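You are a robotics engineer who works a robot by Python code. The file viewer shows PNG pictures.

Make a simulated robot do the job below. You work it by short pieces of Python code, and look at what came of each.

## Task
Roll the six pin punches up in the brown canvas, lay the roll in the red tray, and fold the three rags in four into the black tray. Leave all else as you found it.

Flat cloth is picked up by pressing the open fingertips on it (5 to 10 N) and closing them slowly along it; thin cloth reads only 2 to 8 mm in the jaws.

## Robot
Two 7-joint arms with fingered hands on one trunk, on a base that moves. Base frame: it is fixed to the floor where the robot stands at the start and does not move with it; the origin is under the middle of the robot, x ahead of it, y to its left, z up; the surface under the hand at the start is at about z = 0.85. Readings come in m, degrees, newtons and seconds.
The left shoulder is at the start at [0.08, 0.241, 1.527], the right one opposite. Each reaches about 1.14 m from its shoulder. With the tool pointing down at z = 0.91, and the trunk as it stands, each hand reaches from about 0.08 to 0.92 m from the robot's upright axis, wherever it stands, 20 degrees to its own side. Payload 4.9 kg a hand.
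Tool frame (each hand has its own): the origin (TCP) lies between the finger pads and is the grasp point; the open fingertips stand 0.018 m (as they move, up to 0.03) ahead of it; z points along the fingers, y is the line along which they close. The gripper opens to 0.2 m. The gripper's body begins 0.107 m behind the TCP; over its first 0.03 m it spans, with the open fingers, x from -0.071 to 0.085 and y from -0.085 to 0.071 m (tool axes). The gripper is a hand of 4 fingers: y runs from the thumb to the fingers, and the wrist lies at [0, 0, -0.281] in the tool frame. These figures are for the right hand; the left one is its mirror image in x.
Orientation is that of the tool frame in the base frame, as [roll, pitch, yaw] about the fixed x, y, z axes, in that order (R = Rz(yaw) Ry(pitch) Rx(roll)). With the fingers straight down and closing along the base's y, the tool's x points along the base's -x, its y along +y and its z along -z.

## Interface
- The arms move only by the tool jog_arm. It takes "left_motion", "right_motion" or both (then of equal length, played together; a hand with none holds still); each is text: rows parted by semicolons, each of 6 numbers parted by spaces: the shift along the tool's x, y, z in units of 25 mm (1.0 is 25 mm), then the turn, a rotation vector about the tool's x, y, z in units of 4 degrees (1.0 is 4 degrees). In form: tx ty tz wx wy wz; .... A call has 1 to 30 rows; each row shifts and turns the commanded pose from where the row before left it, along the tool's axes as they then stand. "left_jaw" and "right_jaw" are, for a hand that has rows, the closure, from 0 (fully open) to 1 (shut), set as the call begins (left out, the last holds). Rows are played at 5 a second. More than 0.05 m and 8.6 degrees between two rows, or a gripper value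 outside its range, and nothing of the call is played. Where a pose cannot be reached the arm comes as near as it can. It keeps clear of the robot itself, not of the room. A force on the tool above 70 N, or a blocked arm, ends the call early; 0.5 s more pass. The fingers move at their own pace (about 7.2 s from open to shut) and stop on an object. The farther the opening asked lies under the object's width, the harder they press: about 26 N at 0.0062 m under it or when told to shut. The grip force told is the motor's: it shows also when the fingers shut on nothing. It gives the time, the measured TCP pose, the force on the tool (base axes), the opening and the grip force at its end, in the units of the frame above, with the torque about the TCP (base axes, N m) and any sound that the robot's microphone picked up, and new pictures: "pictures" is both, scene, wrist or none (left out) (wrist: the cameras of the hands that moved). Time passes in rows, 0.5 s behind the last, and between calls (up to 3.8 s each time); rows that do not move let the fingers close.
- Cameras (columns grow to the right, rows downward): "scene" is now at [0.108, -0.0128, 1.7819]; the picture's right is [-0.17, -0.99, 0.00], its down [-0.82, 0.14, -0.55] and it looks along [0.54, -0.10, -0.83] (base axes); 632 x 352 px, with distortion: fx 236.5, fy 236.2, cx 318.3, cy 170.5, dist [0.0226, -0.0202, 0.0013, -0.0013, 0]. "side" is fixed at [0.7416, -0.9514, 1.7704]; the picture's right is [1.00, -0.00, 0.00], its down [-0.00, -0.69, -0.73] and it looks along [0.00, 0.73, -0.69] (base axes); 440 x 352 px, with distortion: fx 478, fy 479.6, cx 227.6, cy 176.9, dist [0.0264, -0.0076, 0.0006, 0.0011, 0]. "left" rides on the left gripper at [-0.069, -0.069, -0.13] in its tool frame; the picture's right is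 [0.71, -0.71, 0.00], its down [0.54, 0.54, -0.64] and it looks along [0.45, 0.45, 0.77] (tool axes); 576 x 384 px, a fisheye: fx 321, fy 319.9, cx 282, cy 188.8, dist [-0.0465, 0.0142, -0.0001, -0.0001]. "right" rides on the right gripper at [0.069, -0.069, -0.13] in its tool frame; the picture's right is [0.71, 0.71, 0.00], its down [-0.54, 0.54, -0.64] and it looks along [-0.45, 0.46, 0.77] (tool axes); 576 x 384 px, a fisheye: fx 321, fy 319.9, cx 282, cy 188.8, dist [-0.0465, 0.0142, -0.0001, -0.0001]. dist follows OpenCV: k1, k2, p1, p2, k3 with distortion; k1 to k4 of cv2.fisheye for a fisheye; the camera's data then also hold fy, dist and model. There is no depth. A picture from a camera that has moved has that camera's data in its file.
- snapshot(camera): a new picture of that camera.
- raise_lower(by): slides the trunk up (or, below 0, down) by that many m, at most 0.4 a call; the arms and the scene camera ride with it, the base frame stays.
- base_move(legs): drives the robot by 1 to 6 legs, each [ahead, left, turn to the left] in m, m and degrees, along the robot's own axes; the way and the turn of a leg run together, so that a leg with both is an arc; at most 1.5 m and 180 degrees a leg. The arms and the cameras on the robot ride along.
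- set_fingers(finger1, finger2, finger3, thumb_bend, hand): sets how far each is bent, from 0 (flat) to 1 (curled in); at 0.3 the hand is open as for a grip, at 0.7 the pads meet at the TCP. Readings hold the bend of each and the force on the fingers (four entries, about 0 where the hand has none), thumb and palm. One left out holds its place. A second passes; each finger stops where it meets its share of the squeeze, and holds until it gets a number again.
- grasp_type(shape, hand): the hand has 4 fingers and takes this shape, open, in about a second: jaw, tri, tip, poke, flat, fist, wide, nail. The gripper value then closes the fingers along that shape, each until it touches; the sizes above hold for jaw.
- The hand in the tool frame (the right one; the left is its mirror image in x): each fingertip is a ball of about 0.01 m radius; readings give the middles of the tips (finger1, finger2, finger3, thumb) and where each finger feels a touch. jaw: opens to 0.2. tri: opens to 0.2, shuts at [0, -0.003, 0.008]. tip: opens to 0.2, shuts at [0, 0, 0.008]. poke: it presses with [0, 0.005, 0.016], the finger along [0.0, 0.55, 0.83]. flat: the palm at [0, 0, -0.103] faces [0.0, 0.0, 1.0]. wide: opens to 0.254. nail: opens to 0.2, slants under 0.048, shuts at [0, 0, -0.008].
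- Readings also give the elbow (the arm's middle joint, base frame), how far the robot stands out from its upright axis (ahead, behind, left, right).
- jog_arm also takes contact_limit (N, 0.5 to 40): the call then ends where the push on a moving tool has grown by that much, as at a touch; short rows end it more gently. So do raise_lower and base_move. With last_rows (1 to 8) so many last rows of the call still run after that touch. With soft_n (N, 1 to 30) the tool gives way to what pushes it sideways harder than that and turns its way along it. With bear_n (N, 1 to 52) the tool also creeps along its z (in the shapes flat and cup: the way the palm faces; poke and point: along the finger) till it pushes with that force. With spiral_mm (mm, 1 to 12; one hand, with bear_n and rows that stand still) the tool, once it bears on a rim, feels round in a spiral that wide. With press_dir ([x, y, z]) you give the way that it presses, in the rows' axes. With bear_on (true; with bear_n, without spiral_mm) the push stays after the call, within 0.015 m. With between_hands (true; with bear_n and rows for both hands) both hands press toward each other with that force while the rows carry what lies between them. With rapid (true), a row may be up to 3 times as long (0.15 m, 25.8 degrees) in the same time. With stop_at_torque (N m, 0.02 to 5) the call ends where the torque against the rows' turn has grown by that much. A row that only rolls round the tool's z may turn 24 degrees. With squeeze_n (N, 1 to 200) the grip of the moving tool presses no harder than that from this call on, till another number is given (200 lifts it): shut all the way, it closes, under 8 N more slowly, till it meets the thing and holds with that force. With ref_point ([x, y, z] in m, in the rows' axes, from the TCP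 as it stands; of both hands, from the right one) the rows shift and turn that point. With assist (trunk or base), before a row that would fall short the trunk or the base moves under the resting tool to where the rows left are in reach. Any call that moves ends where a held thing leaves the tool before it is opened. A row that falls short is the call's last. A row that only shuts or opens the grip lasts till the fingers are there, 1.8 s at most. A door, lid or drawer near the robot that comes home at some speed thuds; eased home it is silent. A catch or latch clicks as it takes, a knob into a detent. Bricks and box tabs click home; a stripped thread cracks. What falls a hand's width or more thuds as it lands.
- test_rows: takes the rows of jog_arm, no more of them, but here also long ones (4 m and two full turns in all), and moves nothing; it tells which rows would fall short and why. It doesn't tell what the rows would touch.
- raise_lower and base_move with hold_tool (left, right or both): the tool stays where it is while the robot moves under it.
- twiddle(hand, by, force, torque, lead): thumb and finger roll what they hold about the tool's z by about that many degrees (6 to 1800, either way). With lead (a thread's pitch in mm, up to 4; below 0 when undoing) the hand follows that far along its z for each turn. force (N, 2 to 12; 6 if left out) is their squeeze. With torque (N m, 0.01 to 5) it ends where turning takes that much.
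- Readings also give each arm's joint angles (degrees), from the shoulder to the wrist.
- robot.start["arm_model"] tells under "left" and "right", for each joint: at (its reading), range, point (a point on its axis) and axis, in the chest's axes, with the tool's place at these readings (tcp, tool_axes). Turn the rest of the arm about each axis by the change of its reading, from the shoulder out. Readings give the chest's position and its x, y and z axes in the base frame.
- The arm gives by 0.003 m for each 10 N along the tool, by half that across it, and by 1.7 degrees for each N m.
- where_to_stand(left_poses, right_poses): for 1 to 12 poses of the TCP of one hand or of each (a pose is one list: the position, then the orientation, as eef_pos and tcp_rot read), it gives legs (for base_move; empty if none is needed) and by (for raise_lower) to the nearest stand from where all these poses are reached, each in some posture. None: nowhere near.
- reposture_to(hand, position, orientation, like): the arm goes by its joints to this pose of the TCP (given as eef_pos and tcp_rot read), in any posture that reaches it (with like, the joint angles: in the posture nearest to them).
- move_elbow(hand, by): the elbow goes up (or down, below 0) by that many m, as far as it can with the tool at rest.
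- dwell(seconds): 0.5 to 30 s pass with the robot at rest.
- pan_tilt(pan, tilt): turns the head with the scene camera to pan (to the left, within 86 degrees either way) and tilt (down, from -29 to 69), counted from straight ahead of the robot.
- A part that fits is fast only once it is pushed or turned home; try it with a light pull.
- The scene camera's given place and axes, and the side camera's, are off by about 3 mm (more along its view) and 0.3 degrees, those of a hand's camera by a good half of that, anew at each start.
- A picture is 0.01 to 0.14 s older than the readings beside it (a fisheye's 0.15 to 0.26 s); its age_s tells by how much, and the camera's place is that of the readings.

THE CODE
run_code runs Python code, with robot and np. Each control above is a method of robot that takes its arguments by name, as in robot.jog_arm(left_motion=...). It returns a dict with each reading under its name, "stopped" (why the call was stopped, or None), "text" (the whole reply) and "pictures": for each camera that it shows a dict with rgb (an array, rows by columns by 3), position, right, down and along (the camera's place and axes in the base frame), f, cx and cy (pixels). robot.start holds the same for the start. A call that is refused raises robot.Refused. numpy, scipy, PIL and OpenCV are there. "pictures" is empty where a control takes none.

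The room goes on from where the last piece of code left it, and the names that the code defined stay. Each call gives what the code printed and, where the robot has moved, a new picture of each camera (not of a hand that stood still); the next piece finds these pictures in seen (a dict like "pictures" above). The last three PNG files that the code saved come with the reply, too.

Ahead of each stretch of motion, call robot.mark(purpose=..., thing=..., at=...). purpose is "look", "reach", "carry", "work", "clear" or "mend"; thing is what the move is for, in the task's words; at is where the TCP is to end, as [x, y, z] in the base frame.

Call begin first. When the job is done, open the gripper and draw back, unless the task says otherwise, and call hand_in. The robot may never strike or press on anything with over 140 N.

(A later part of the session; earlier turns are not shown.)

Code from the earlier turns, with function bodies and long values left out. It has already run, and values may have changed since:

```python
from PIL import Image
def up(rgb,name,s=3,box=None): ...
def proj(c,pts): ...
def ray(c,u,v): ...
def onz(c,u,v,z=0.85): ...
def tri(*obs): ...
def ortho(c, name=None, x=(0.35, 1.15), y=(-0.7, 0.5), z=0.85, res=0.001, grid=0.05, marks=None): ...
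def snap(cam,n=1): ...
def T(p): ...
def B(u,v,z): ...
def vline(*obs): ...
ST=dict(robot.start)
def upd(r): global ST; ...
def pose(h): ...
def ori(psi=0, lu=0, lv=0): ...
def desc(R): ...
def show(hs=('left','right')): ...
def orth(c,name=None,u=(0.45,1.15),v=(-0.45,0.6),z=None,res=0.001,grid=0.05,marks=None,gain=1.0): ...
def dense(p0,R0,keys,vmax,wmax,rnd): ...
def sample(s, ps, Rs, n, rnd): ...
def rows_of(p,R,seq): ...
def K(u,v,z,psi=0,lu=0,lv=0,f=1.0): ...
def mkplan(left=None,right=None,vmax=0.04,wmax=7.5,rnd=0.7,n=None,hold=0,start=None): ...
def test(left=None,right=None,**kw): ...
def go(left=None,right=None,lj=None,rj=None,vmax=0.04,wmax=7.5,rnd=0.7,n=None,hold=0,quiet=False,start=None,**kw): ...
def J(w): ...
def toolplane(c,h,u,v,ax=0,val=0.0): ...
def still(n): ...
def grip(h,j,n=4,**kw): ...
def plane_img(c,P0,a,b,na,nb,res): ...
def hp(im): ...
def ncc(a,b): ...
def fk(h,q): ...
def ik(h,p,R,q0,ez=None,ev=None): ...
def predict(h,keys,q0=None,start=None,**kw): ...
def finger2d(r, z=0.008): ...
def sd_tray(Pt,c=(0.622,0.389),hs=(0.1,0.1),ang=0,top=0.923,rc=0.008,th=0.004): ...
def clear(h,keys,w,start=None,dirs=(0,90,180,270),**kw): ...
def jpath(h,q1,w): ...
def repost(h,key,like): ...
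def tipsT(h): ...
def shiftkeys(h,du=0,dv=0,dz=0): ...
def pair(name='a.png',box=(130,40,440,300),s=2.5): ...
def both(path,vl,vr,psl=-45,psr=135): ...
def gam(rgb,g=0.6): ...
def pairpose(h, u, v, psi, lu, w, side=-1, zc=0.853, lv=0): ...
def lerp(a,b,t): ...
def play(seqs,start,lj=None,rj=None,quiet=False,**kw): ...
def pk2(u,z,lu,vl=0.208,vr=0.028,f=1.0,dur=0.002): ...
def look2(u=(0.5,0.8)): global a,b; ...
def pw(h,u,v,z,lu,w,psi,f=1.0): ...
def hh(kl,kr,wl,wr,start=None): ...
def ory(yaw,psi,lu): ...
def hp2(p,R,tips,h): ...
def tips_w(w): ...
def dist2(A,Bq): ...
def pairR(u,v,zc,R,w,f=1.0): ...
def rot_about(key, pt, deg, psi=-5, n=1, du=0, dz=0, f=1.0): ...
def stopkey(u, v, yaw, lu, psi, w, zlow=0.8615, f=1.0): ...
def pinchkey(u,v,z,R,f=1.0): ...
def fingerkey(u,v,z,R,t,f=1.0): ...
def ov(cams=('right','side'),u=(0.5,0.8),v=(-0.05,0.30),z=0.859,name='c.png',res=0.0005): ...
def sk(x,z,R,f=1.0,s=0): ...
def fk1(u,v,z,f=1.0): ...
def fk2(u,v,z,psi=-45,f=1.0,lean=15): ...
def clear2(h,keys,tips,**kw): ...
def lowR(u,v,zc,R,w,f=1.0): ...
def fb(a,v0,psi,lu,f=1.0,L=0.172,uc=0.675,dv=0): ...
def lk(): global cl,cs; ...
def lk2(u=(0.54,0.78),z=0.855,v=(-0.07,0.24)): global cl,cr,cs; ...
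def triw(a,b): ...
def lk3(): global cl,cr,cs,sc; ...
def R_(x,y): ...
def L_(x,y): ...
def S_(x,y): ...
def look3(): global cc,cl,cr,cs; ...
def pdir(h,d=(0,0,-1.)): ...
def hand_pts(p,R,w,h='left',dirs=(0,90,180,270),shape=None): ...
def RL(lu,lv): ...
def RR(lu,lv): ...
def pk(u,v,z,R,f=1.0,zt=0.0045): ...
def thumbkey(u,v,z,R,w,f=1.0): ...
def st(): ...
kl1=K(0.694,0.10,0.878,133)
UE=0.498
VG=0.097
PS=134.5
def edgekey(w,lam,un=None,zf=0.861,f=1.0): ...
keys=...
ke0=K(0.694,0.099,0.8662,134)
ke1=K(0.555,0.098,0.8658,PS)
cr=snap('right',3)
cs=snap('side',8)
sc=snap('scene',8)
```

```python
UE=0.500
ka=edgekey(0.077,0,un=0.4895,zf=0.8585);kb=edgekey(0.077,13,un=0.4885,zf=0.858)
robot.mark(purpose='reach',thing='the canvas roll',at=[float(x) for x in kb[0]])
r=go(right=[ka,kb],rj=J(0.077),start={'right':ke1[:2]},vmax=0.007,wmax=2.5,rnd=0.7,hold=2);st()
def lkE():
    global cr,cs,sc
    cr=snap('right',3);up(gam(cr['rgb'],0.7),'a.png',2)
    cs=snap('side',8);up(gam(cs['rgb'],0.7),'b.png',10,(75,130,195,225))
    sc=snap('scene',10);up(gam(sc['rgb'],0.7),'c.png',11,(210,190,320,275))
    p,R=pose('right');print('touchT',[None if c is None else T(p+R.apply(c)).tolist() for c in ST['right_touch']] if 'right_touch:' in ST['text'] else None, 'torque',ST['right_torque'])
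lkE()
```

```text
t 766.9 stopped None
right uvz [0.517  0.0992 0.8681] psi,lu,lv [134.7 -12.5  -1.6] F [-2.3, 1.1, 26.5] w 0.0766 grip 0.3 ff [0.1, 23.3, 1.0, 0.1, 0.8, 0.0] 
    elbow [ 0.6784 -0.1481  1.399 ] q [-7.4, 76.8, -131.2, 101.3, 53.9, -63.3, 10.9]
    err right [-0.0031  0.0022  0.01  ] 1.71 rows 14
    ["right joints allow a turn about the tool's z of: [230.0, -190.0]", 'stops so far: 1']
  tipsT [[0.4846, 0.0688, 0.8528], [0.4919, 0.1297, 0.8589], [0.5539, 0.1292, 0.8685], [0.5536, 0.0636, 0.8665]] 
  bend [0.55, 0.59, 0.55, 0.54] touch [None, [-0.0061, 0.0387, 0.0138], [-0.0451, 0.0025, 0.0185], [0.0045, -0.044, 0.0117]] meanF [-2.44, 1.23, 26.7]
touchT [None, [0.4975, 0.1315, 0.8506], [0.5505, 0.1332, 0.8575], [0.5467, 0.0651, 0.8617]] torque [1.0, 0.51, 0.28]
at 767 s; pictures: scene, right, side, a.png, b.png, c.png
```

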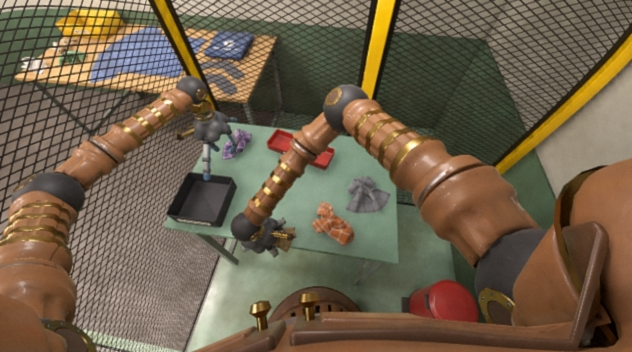

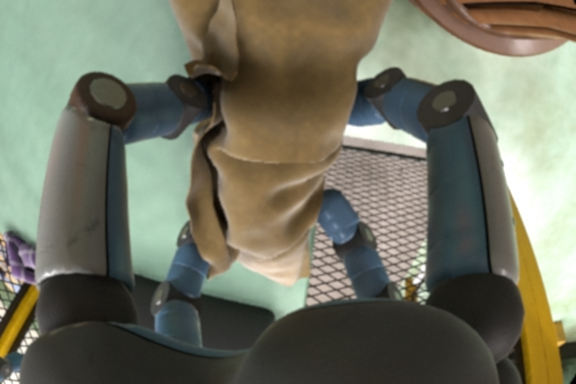

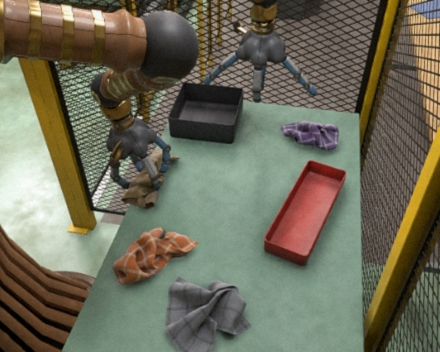

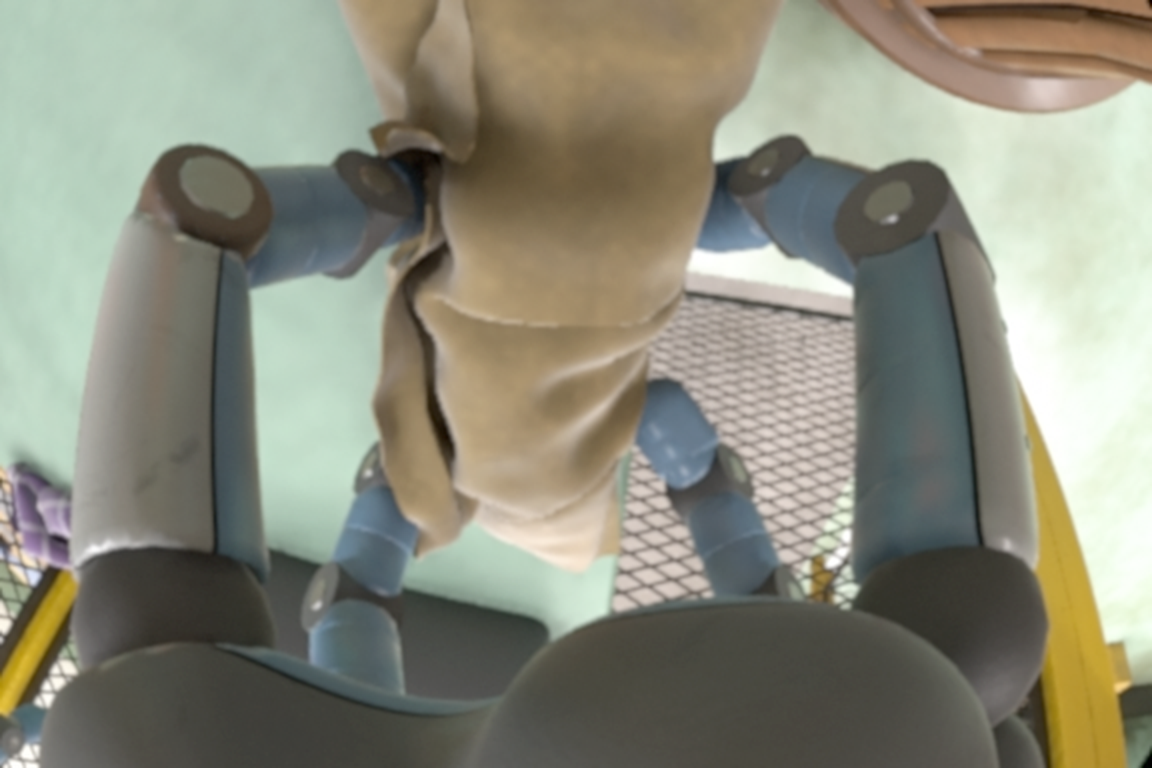

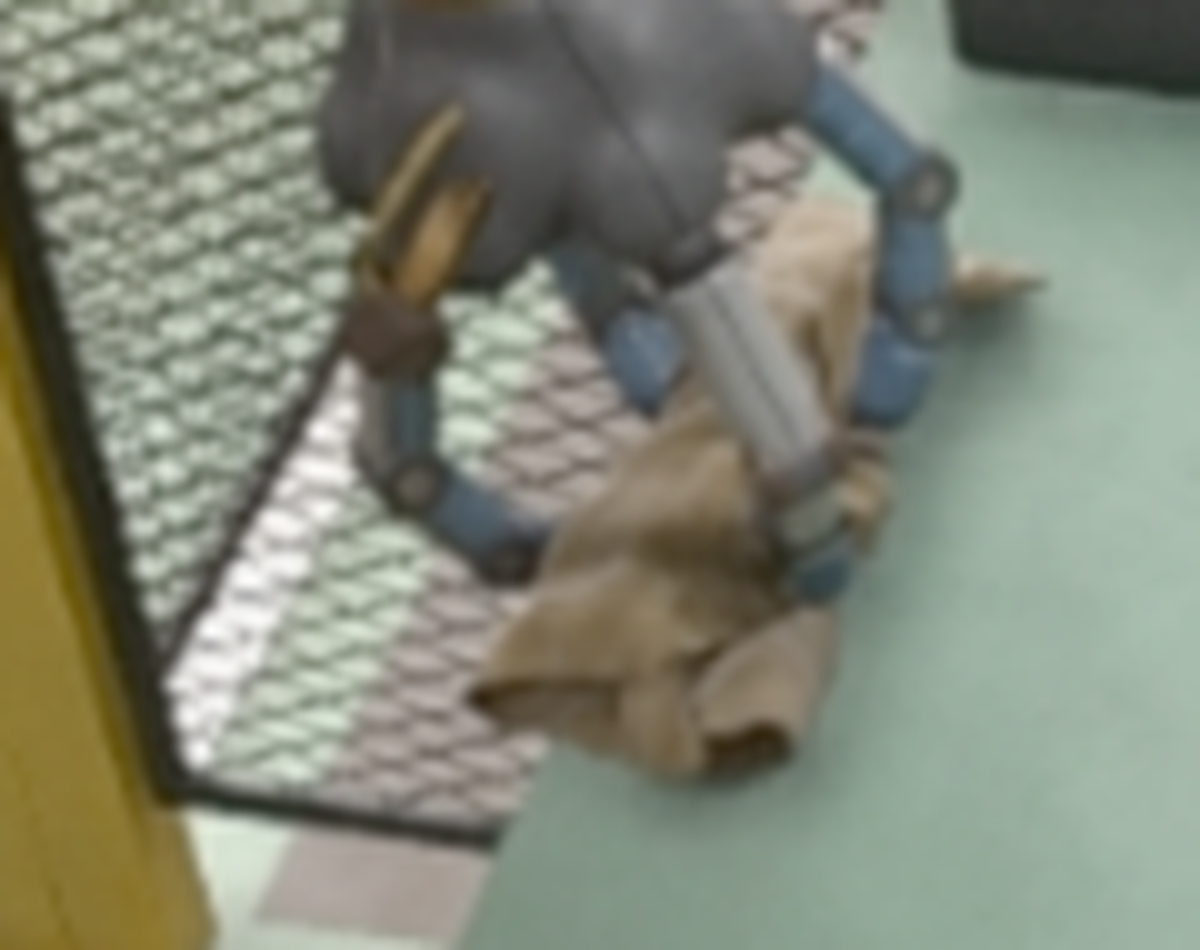

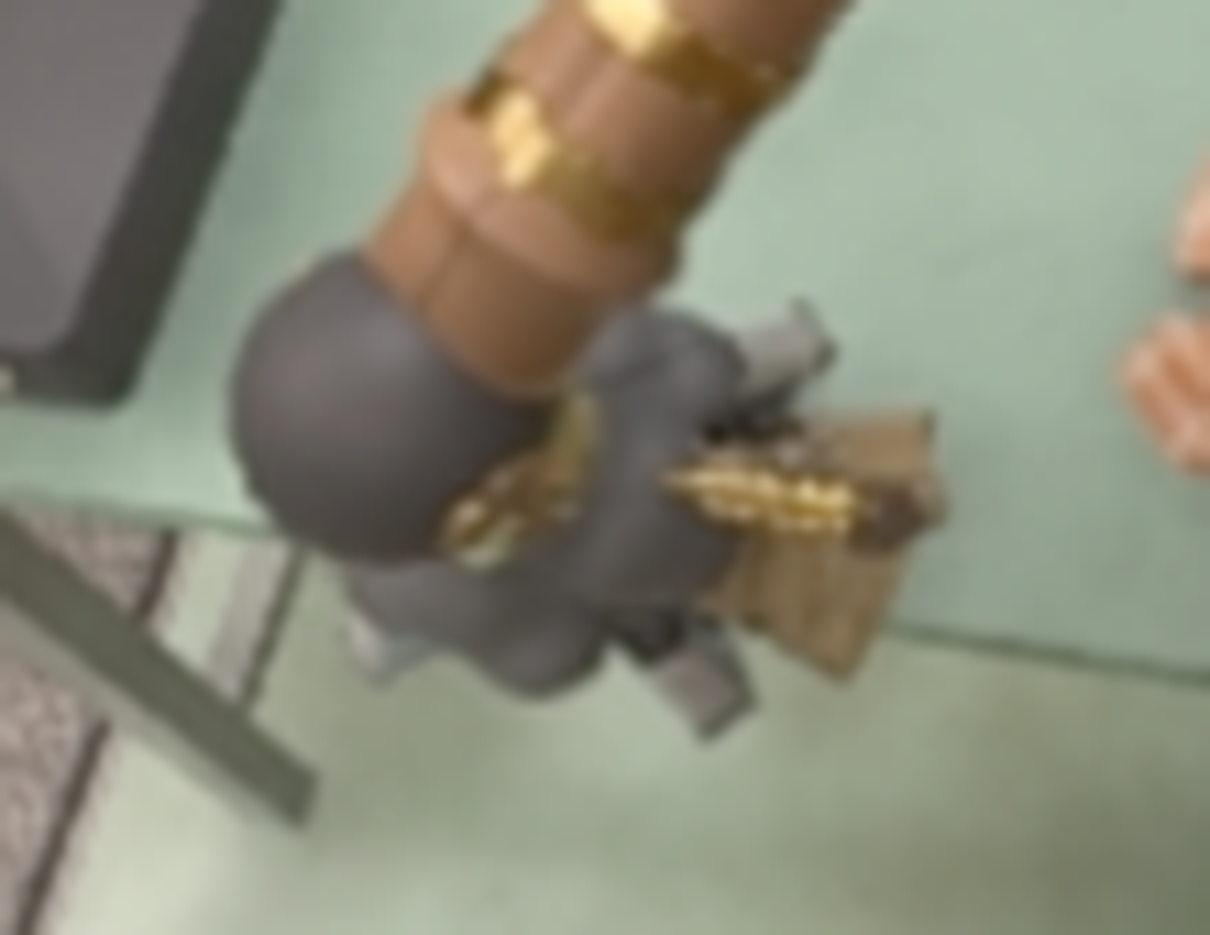

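```python
UE=0.4975
kc=edgekey(0.086,3,un=0.484,zf=0.859)
robot.mark(purpose='mend',thing='the canvas roll',at=[float(x) for x in kc[0]])
r=go(right=[kc],rj=J(0.086),start={'right':kb[:2]},vmax=0.007,wmax=2.5,rnd=0.7,hold=2);st();lkE()
```

```text
t 770.0 stopped None
right uvz [0.5207 0.0967 0.8672] psi,lu,lv [ 1.347e+02 -3.600e+00 -1.000e-01] F [0.8, 2.7, 6.7] w 0.0825 grip 0.4 ff [0.2, 0.1, 0.1, 0.0, 0.1, 0.0] 
    elbow [ 0.6926 -0.176   1.399 ] q [-3.1, 76.6, -129.2, 99.0, 63.2, -57.6, -0.4]
    err right [-0.0003 -0.0003  0.0022] 0.65 rows 8
    ["right joints allow a turn about the tool's z of: [230.0, -180.0]", 'stops so far: 1']
  tipsT [[0.4826, 0.0619, 0.8573], [0.4859, 0.1315, 0.8571], [0.5567, 0.1289, 0.8628], [0.558, 0.0595, 0.8614]] 
  bend [0.54, 0.55, 0.55, 0.53] touch None meanF [-0.4, 1.67, 4.91]
touchT None torque [-0.8, -0.05, 0.07]
at 770 s; pictures: scene, right, side, a.png, b.png, c.png
```

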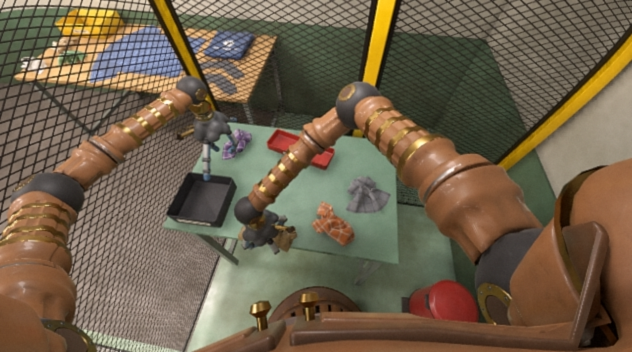

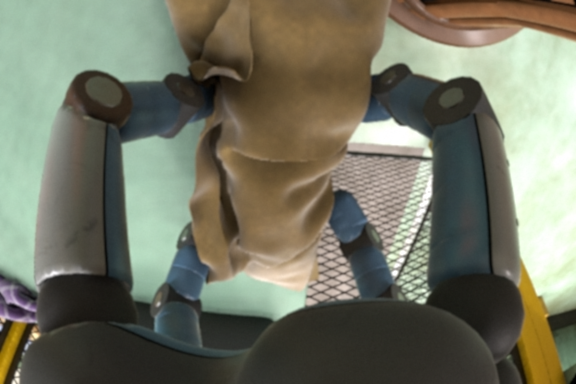

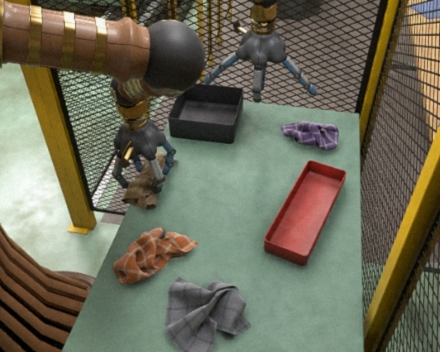

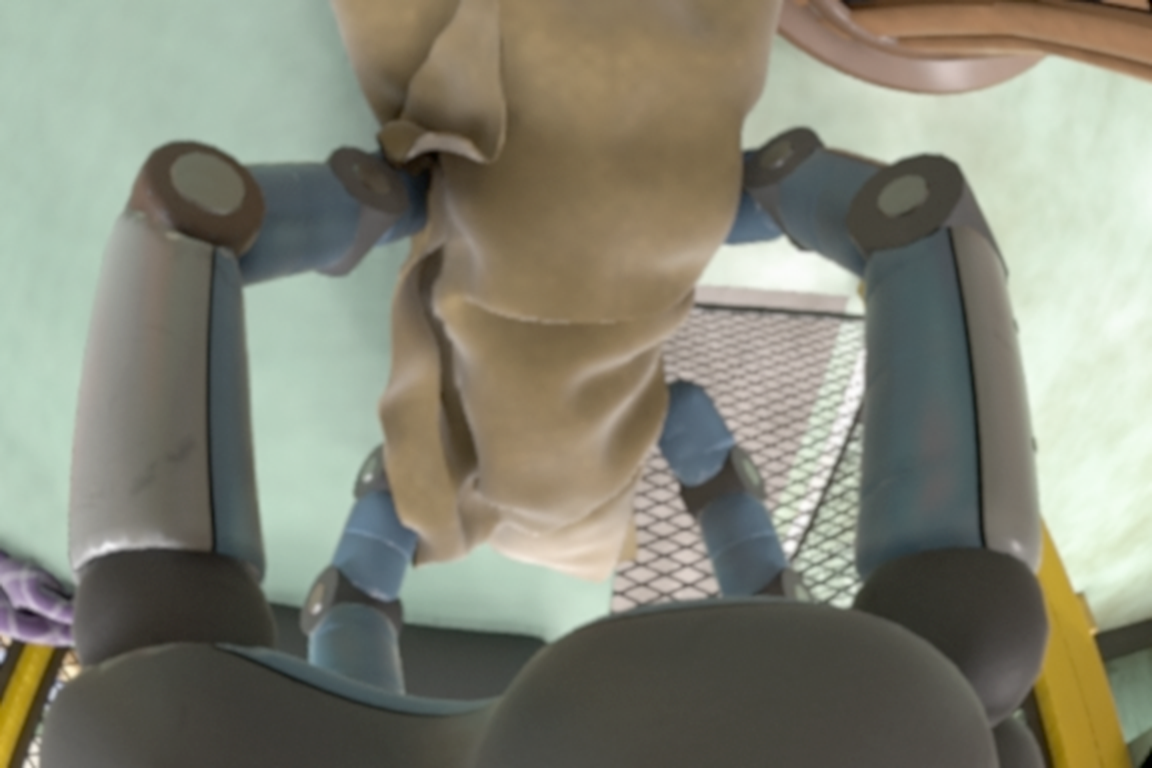

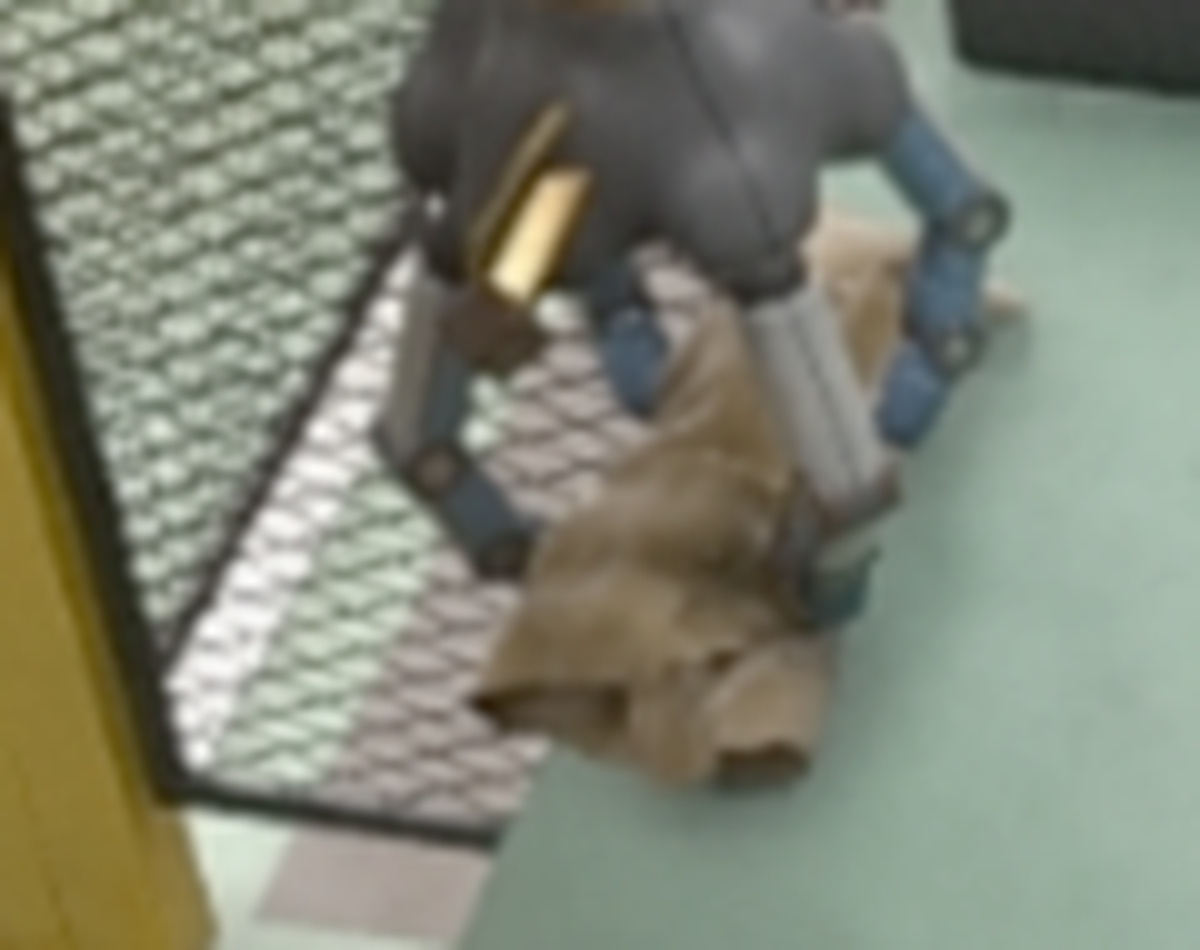

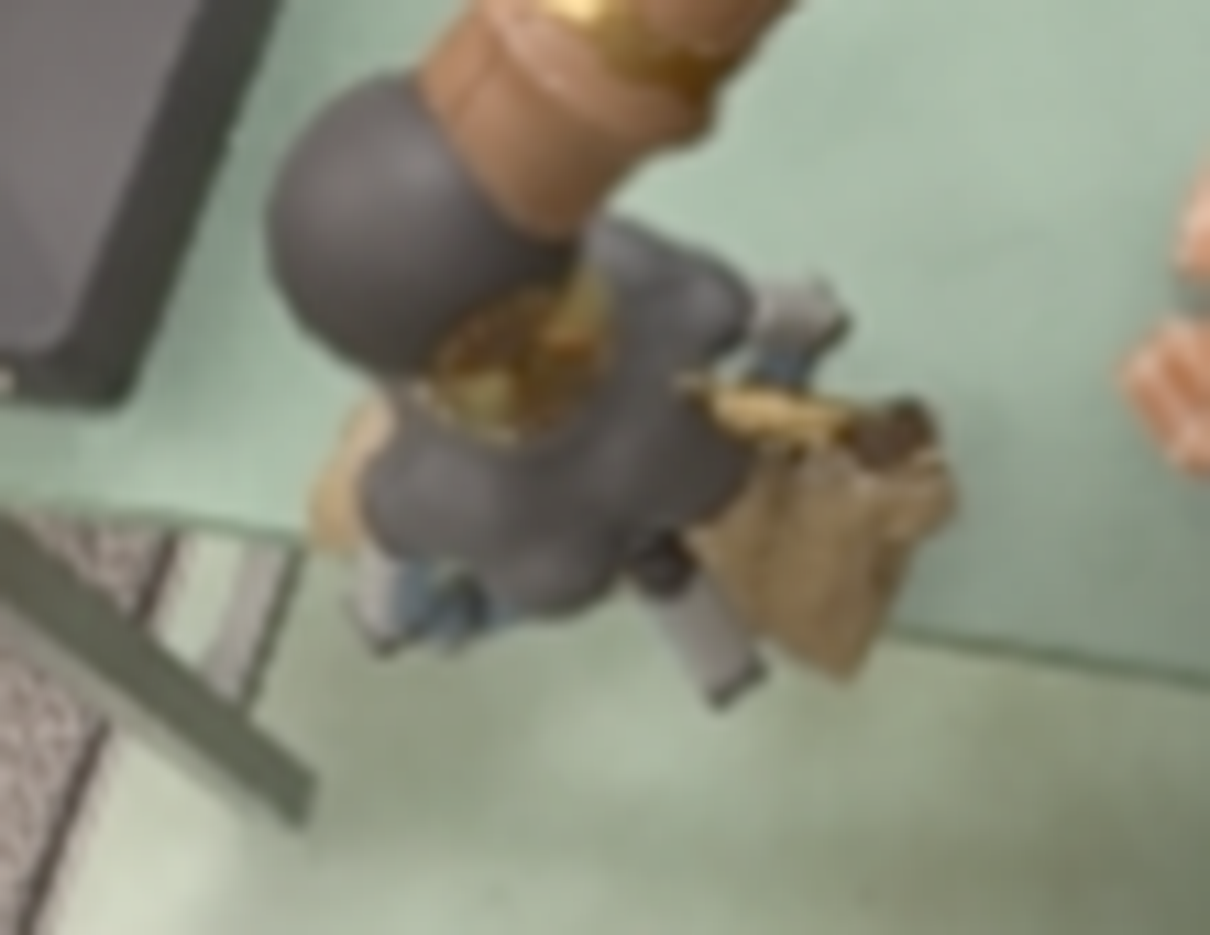

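```python
kd=edgekey(0.083,15,un=0.4838,zf=0.8585)
robot.mark(purpose='reach',thing='the canvas roll',at=[float(x) for x in kd[0]])
r=go(right=[kd],start={'right':kc[:2]},vmax=0.007,wmax=2.5,rnd=0.7,hold=2);st();lkE()
```

```text
t 772.0 stopped None
right uvz [0.5172 0.097  0.8599] psi,lu,lv [134.6 -15.4  -0.4] F [2.2, -1.3, 5.9] w 0.0822 grip 0.6 ff [0.0, 0.0, 5.3, 0.0, 0.6, 0.1] 
    elbow [ 0.6692 -0.1365  1.391 ] q [-9.4, 75.9, -131.7, 100.4, 52.8, -66.2, 12.9]
    err right [0.0003 0.     0.0031] 0.57 rows 9
    ["right joints allow a turn about the tool's z of: [230.0, -190.0]", 'stops so far: 1']
  tipsT [[0.4851, 0.0617, 0.8429], [0.4852, 0.1321, 0.8432], [0.5537, 0.131, 0.8616], [0.5548, 0.0597, 0.8615]] 
  bend [0.54, 0.54, 0.54, 0.53] touch [None, None, [-0.0484, 0.0044, 0.0186], [0.0057, -0.0543, 0.019]] meanF [2.1, -1.49, 5.88]
touchT [None, None, [0.5524, 0.1342, 0.8506], [0.5551, 0.0545, 0.8503]] torque [0.23, -0.11, 0.35]
at 772 s; pictures: scene, right, side, a.png, b.png, c.png
```

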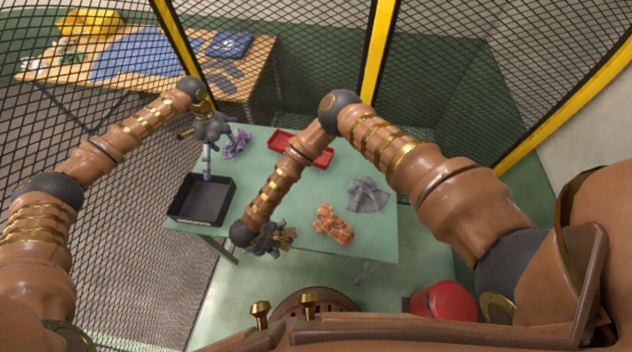

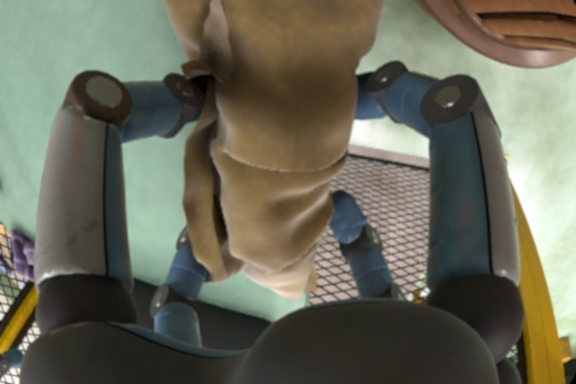

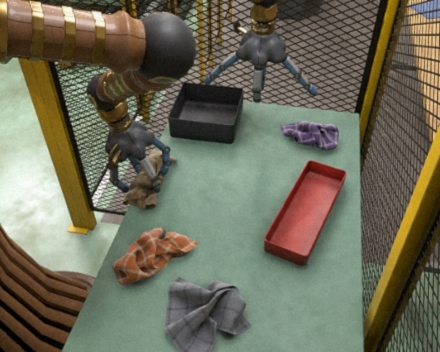

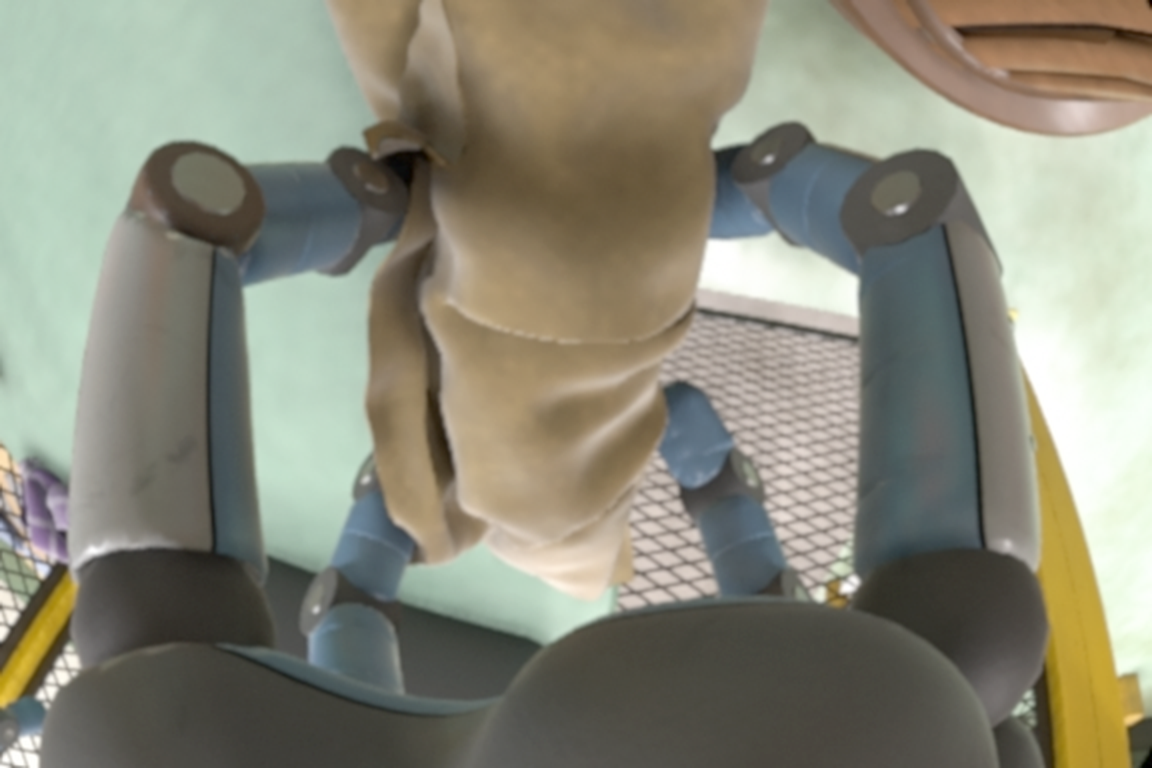

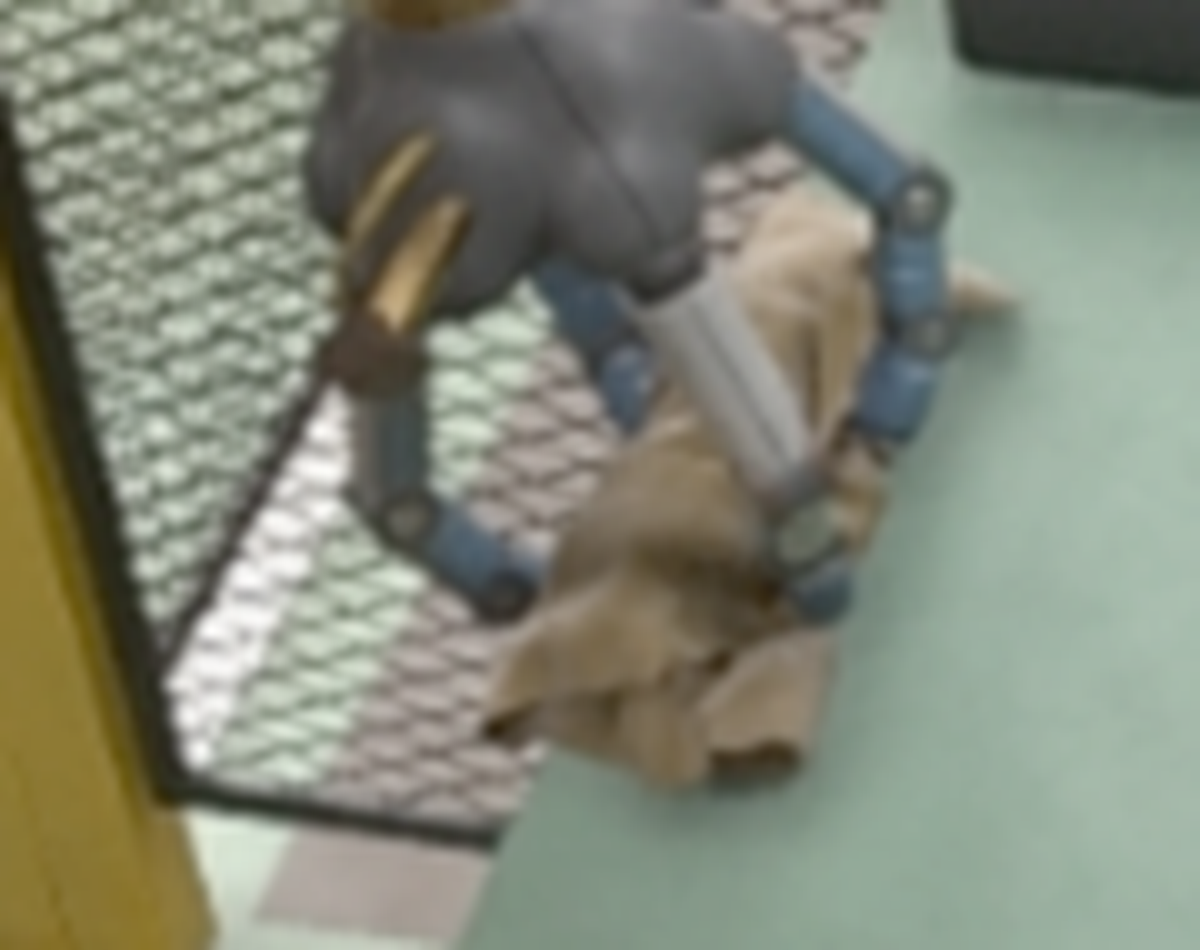

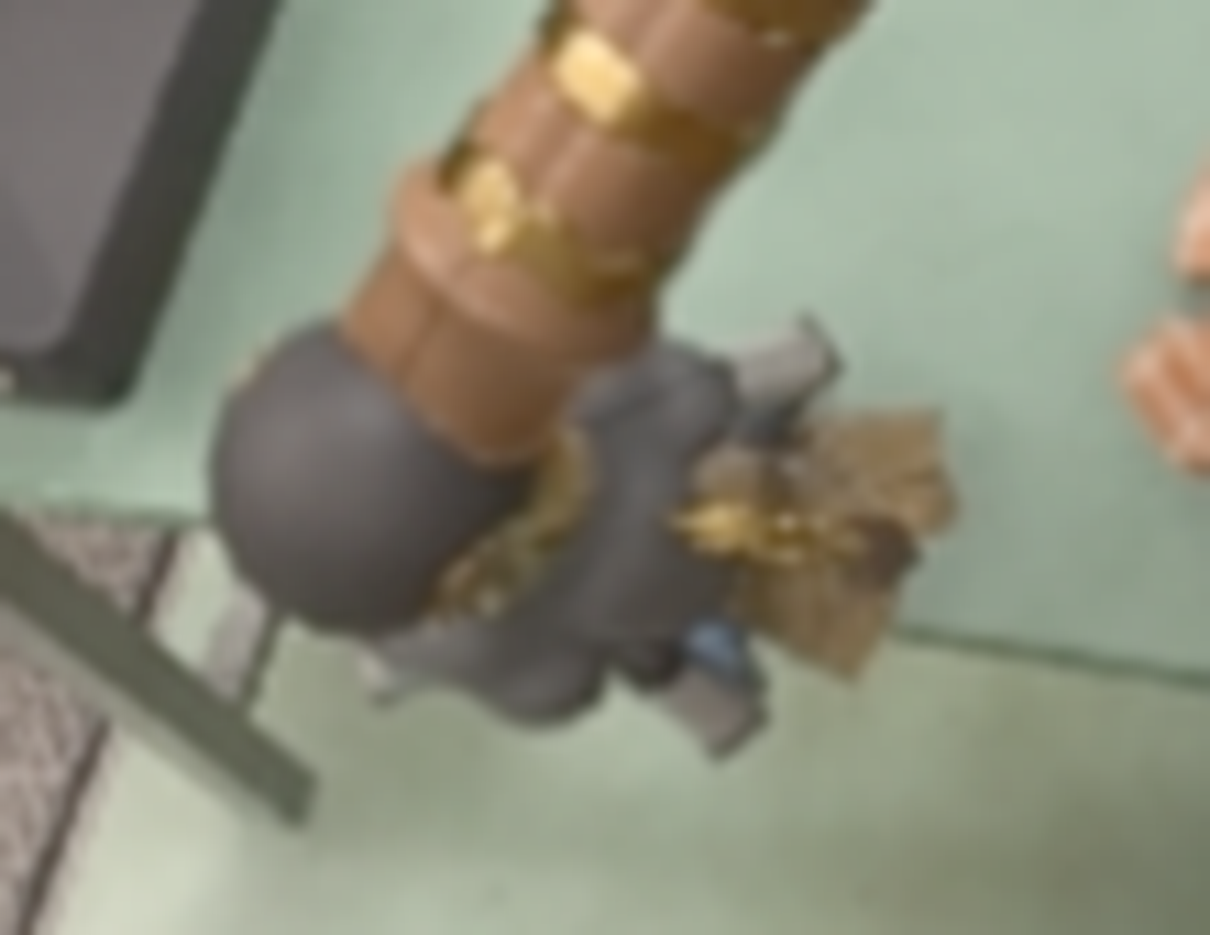

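```python
kf=edgekey(0.058,21,un=0.4862,zf=0.858)
r=go(right=[kf],rj=J(0.058),start={'right':kd[:2]},vmax=0.007,wmax=2.5,rnd=0.4,n=5,hold=2);st();lkE()
```

```text
t 773.9 stopped None
right uvz [0.506  0.0967 0.8595] psi,lu,lv [ 1.347e+02 -2.140e+01 -1.000e-01] F [-2.9, 2.6, 12.8] w 0.0465 grip 1.0 ff [0.0, 0.4, 5.6, 0.0, 7.9, 0.0] 
    elbow [ 0.6521 -0.1264  1.369 ] q [-11.6, 72.7, -130.4, 100.2, 48.2, -74.4, 16.1]
    err right [-0.0031 -0.0003  0.0039] 0.41 rows 7
    ["right joints allow a turn about the tool's z of: [220.0, -200.0]", 'stops so far: 1']
  tipsT [[0.4871, 0.0764, 0.8441], [0.4881, 0.116, 0.845], [0.5236, 0.1126, 0.8616], [0.5249, 0.0776, 0.8622]] 
  bend [0.62, 0.63, 0.66, 0.61] touch [None, [-0.0041, 0.025, 0.016], [-0.0202, 0.0036, 0.0136], [0.0056, -0.027, 0.0149]] meanF [-5.52, 2.19, 10.78]
touchT [None, [0.4981, 0.1174, 0.8393], [0.5219, 0.1135, 0.8512], [0.5254, 0.0736, 0.851]] torque [-0.25, 0.39, -0.02]
at 774 s; pictures: scene, right, side, a.png, b.png, c.png
```

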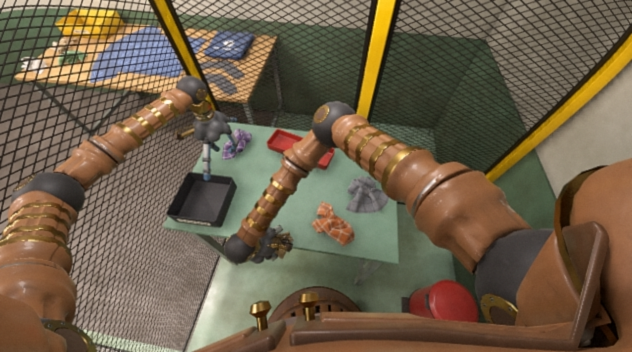

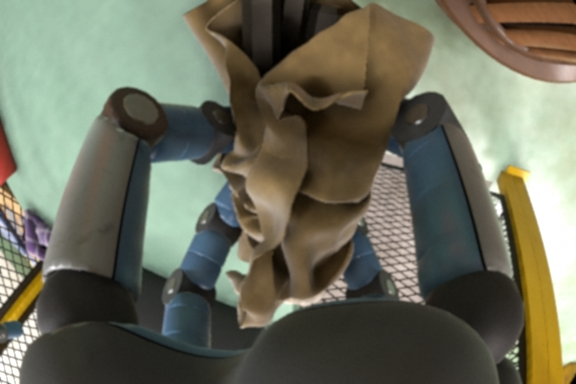

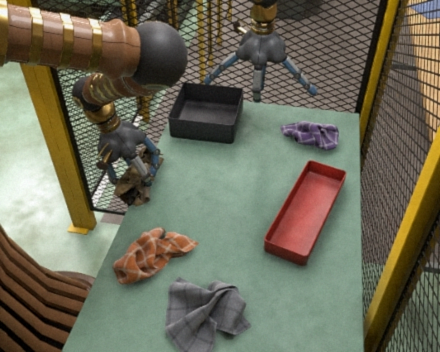

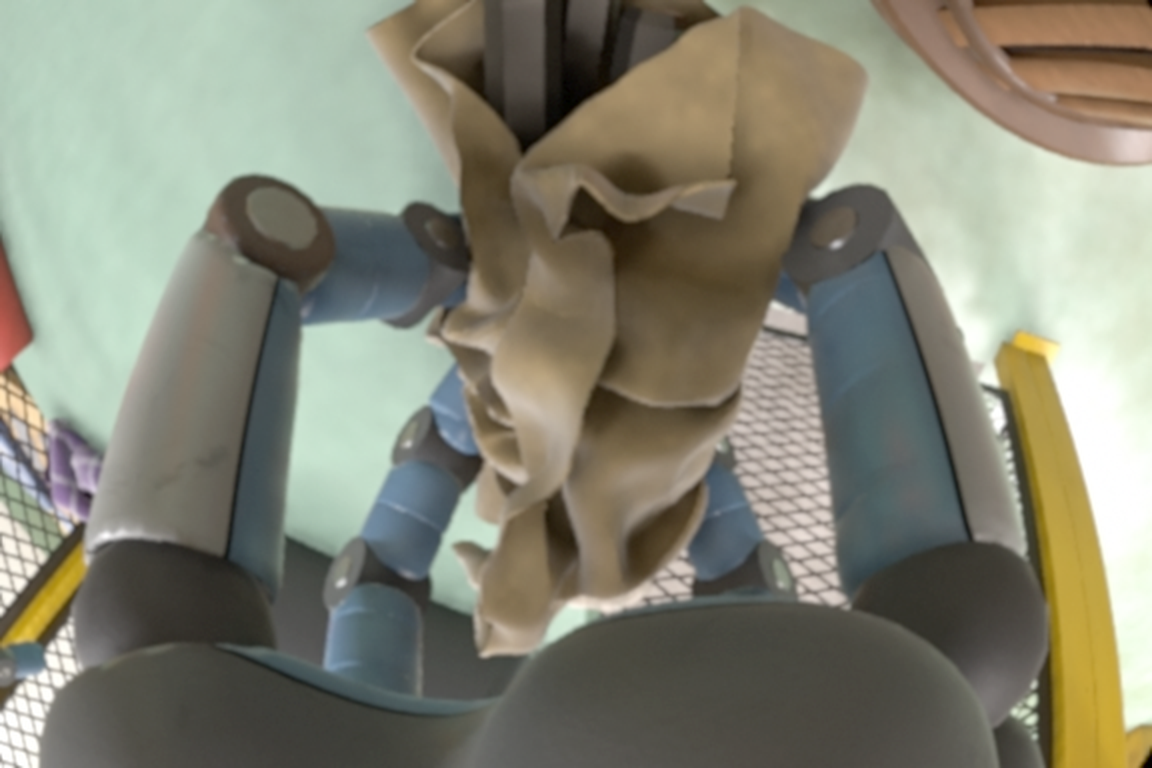

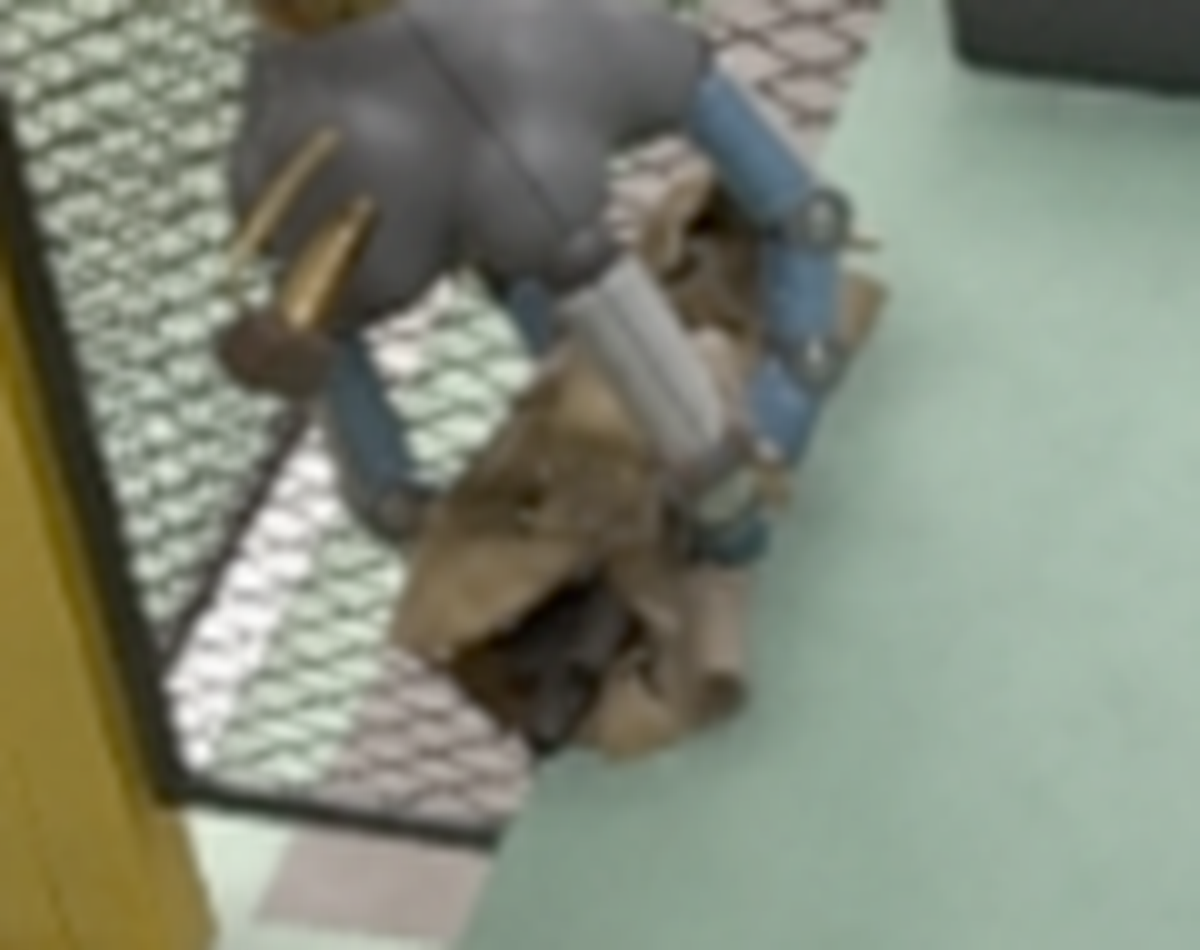

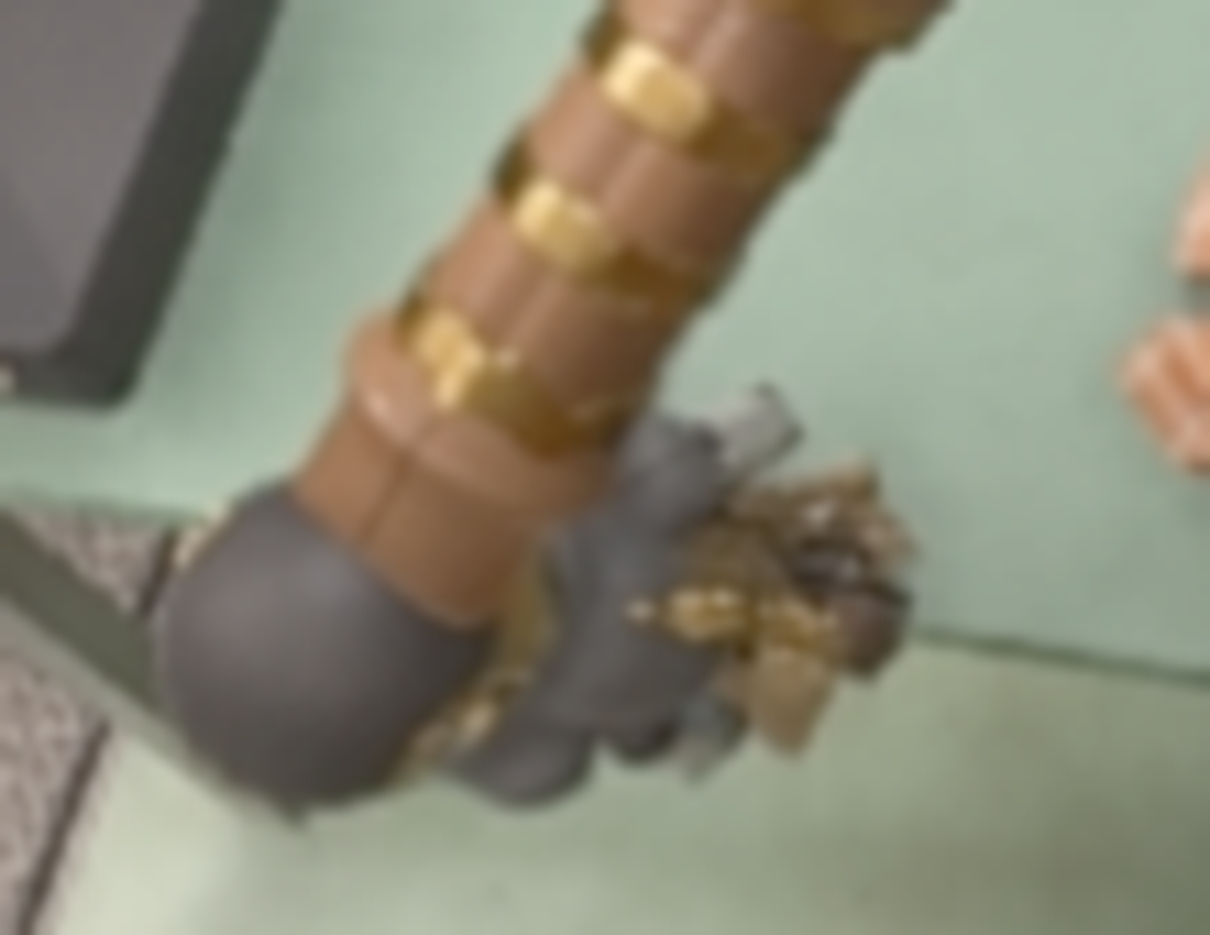

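```python
cs=snap('side',20);up(gam(cs['rgb'],0.55),'a.png',20,(105,165,165,215))
Image.fromarray(np.hstack([orth(c,None,u=(0.42,0.60),v=(-0.04,0.24),z=0.865,res=0.0004,gain=1.5,grid=0.02,marks=tipsT('right')) for c in (cs,cr)])).save('b.png')
for z in (0.857,0.867,0.877): print(z,T(onz(cs,75+54.5,130+74,z)),T(onz(cs,75+56,130+67,z)))
up(gam(cr['rgb'],0.5),'c.png',5,(170,0,450,170))
```

```text
0.857 [4.949e-01 3.000e-04 8.570e-01] [0.4906 0.0254 0.857 ]
0.867 [ 0.4993 -0.0085  0.867 ] [0.4951 0.0163 0.867 ]
0.877 [ 0.5038 -0.0173  0.877 ] [0.4995 0.0072 0.877 ]
at 774 s; pictures: a.png, b.png, c.png
```

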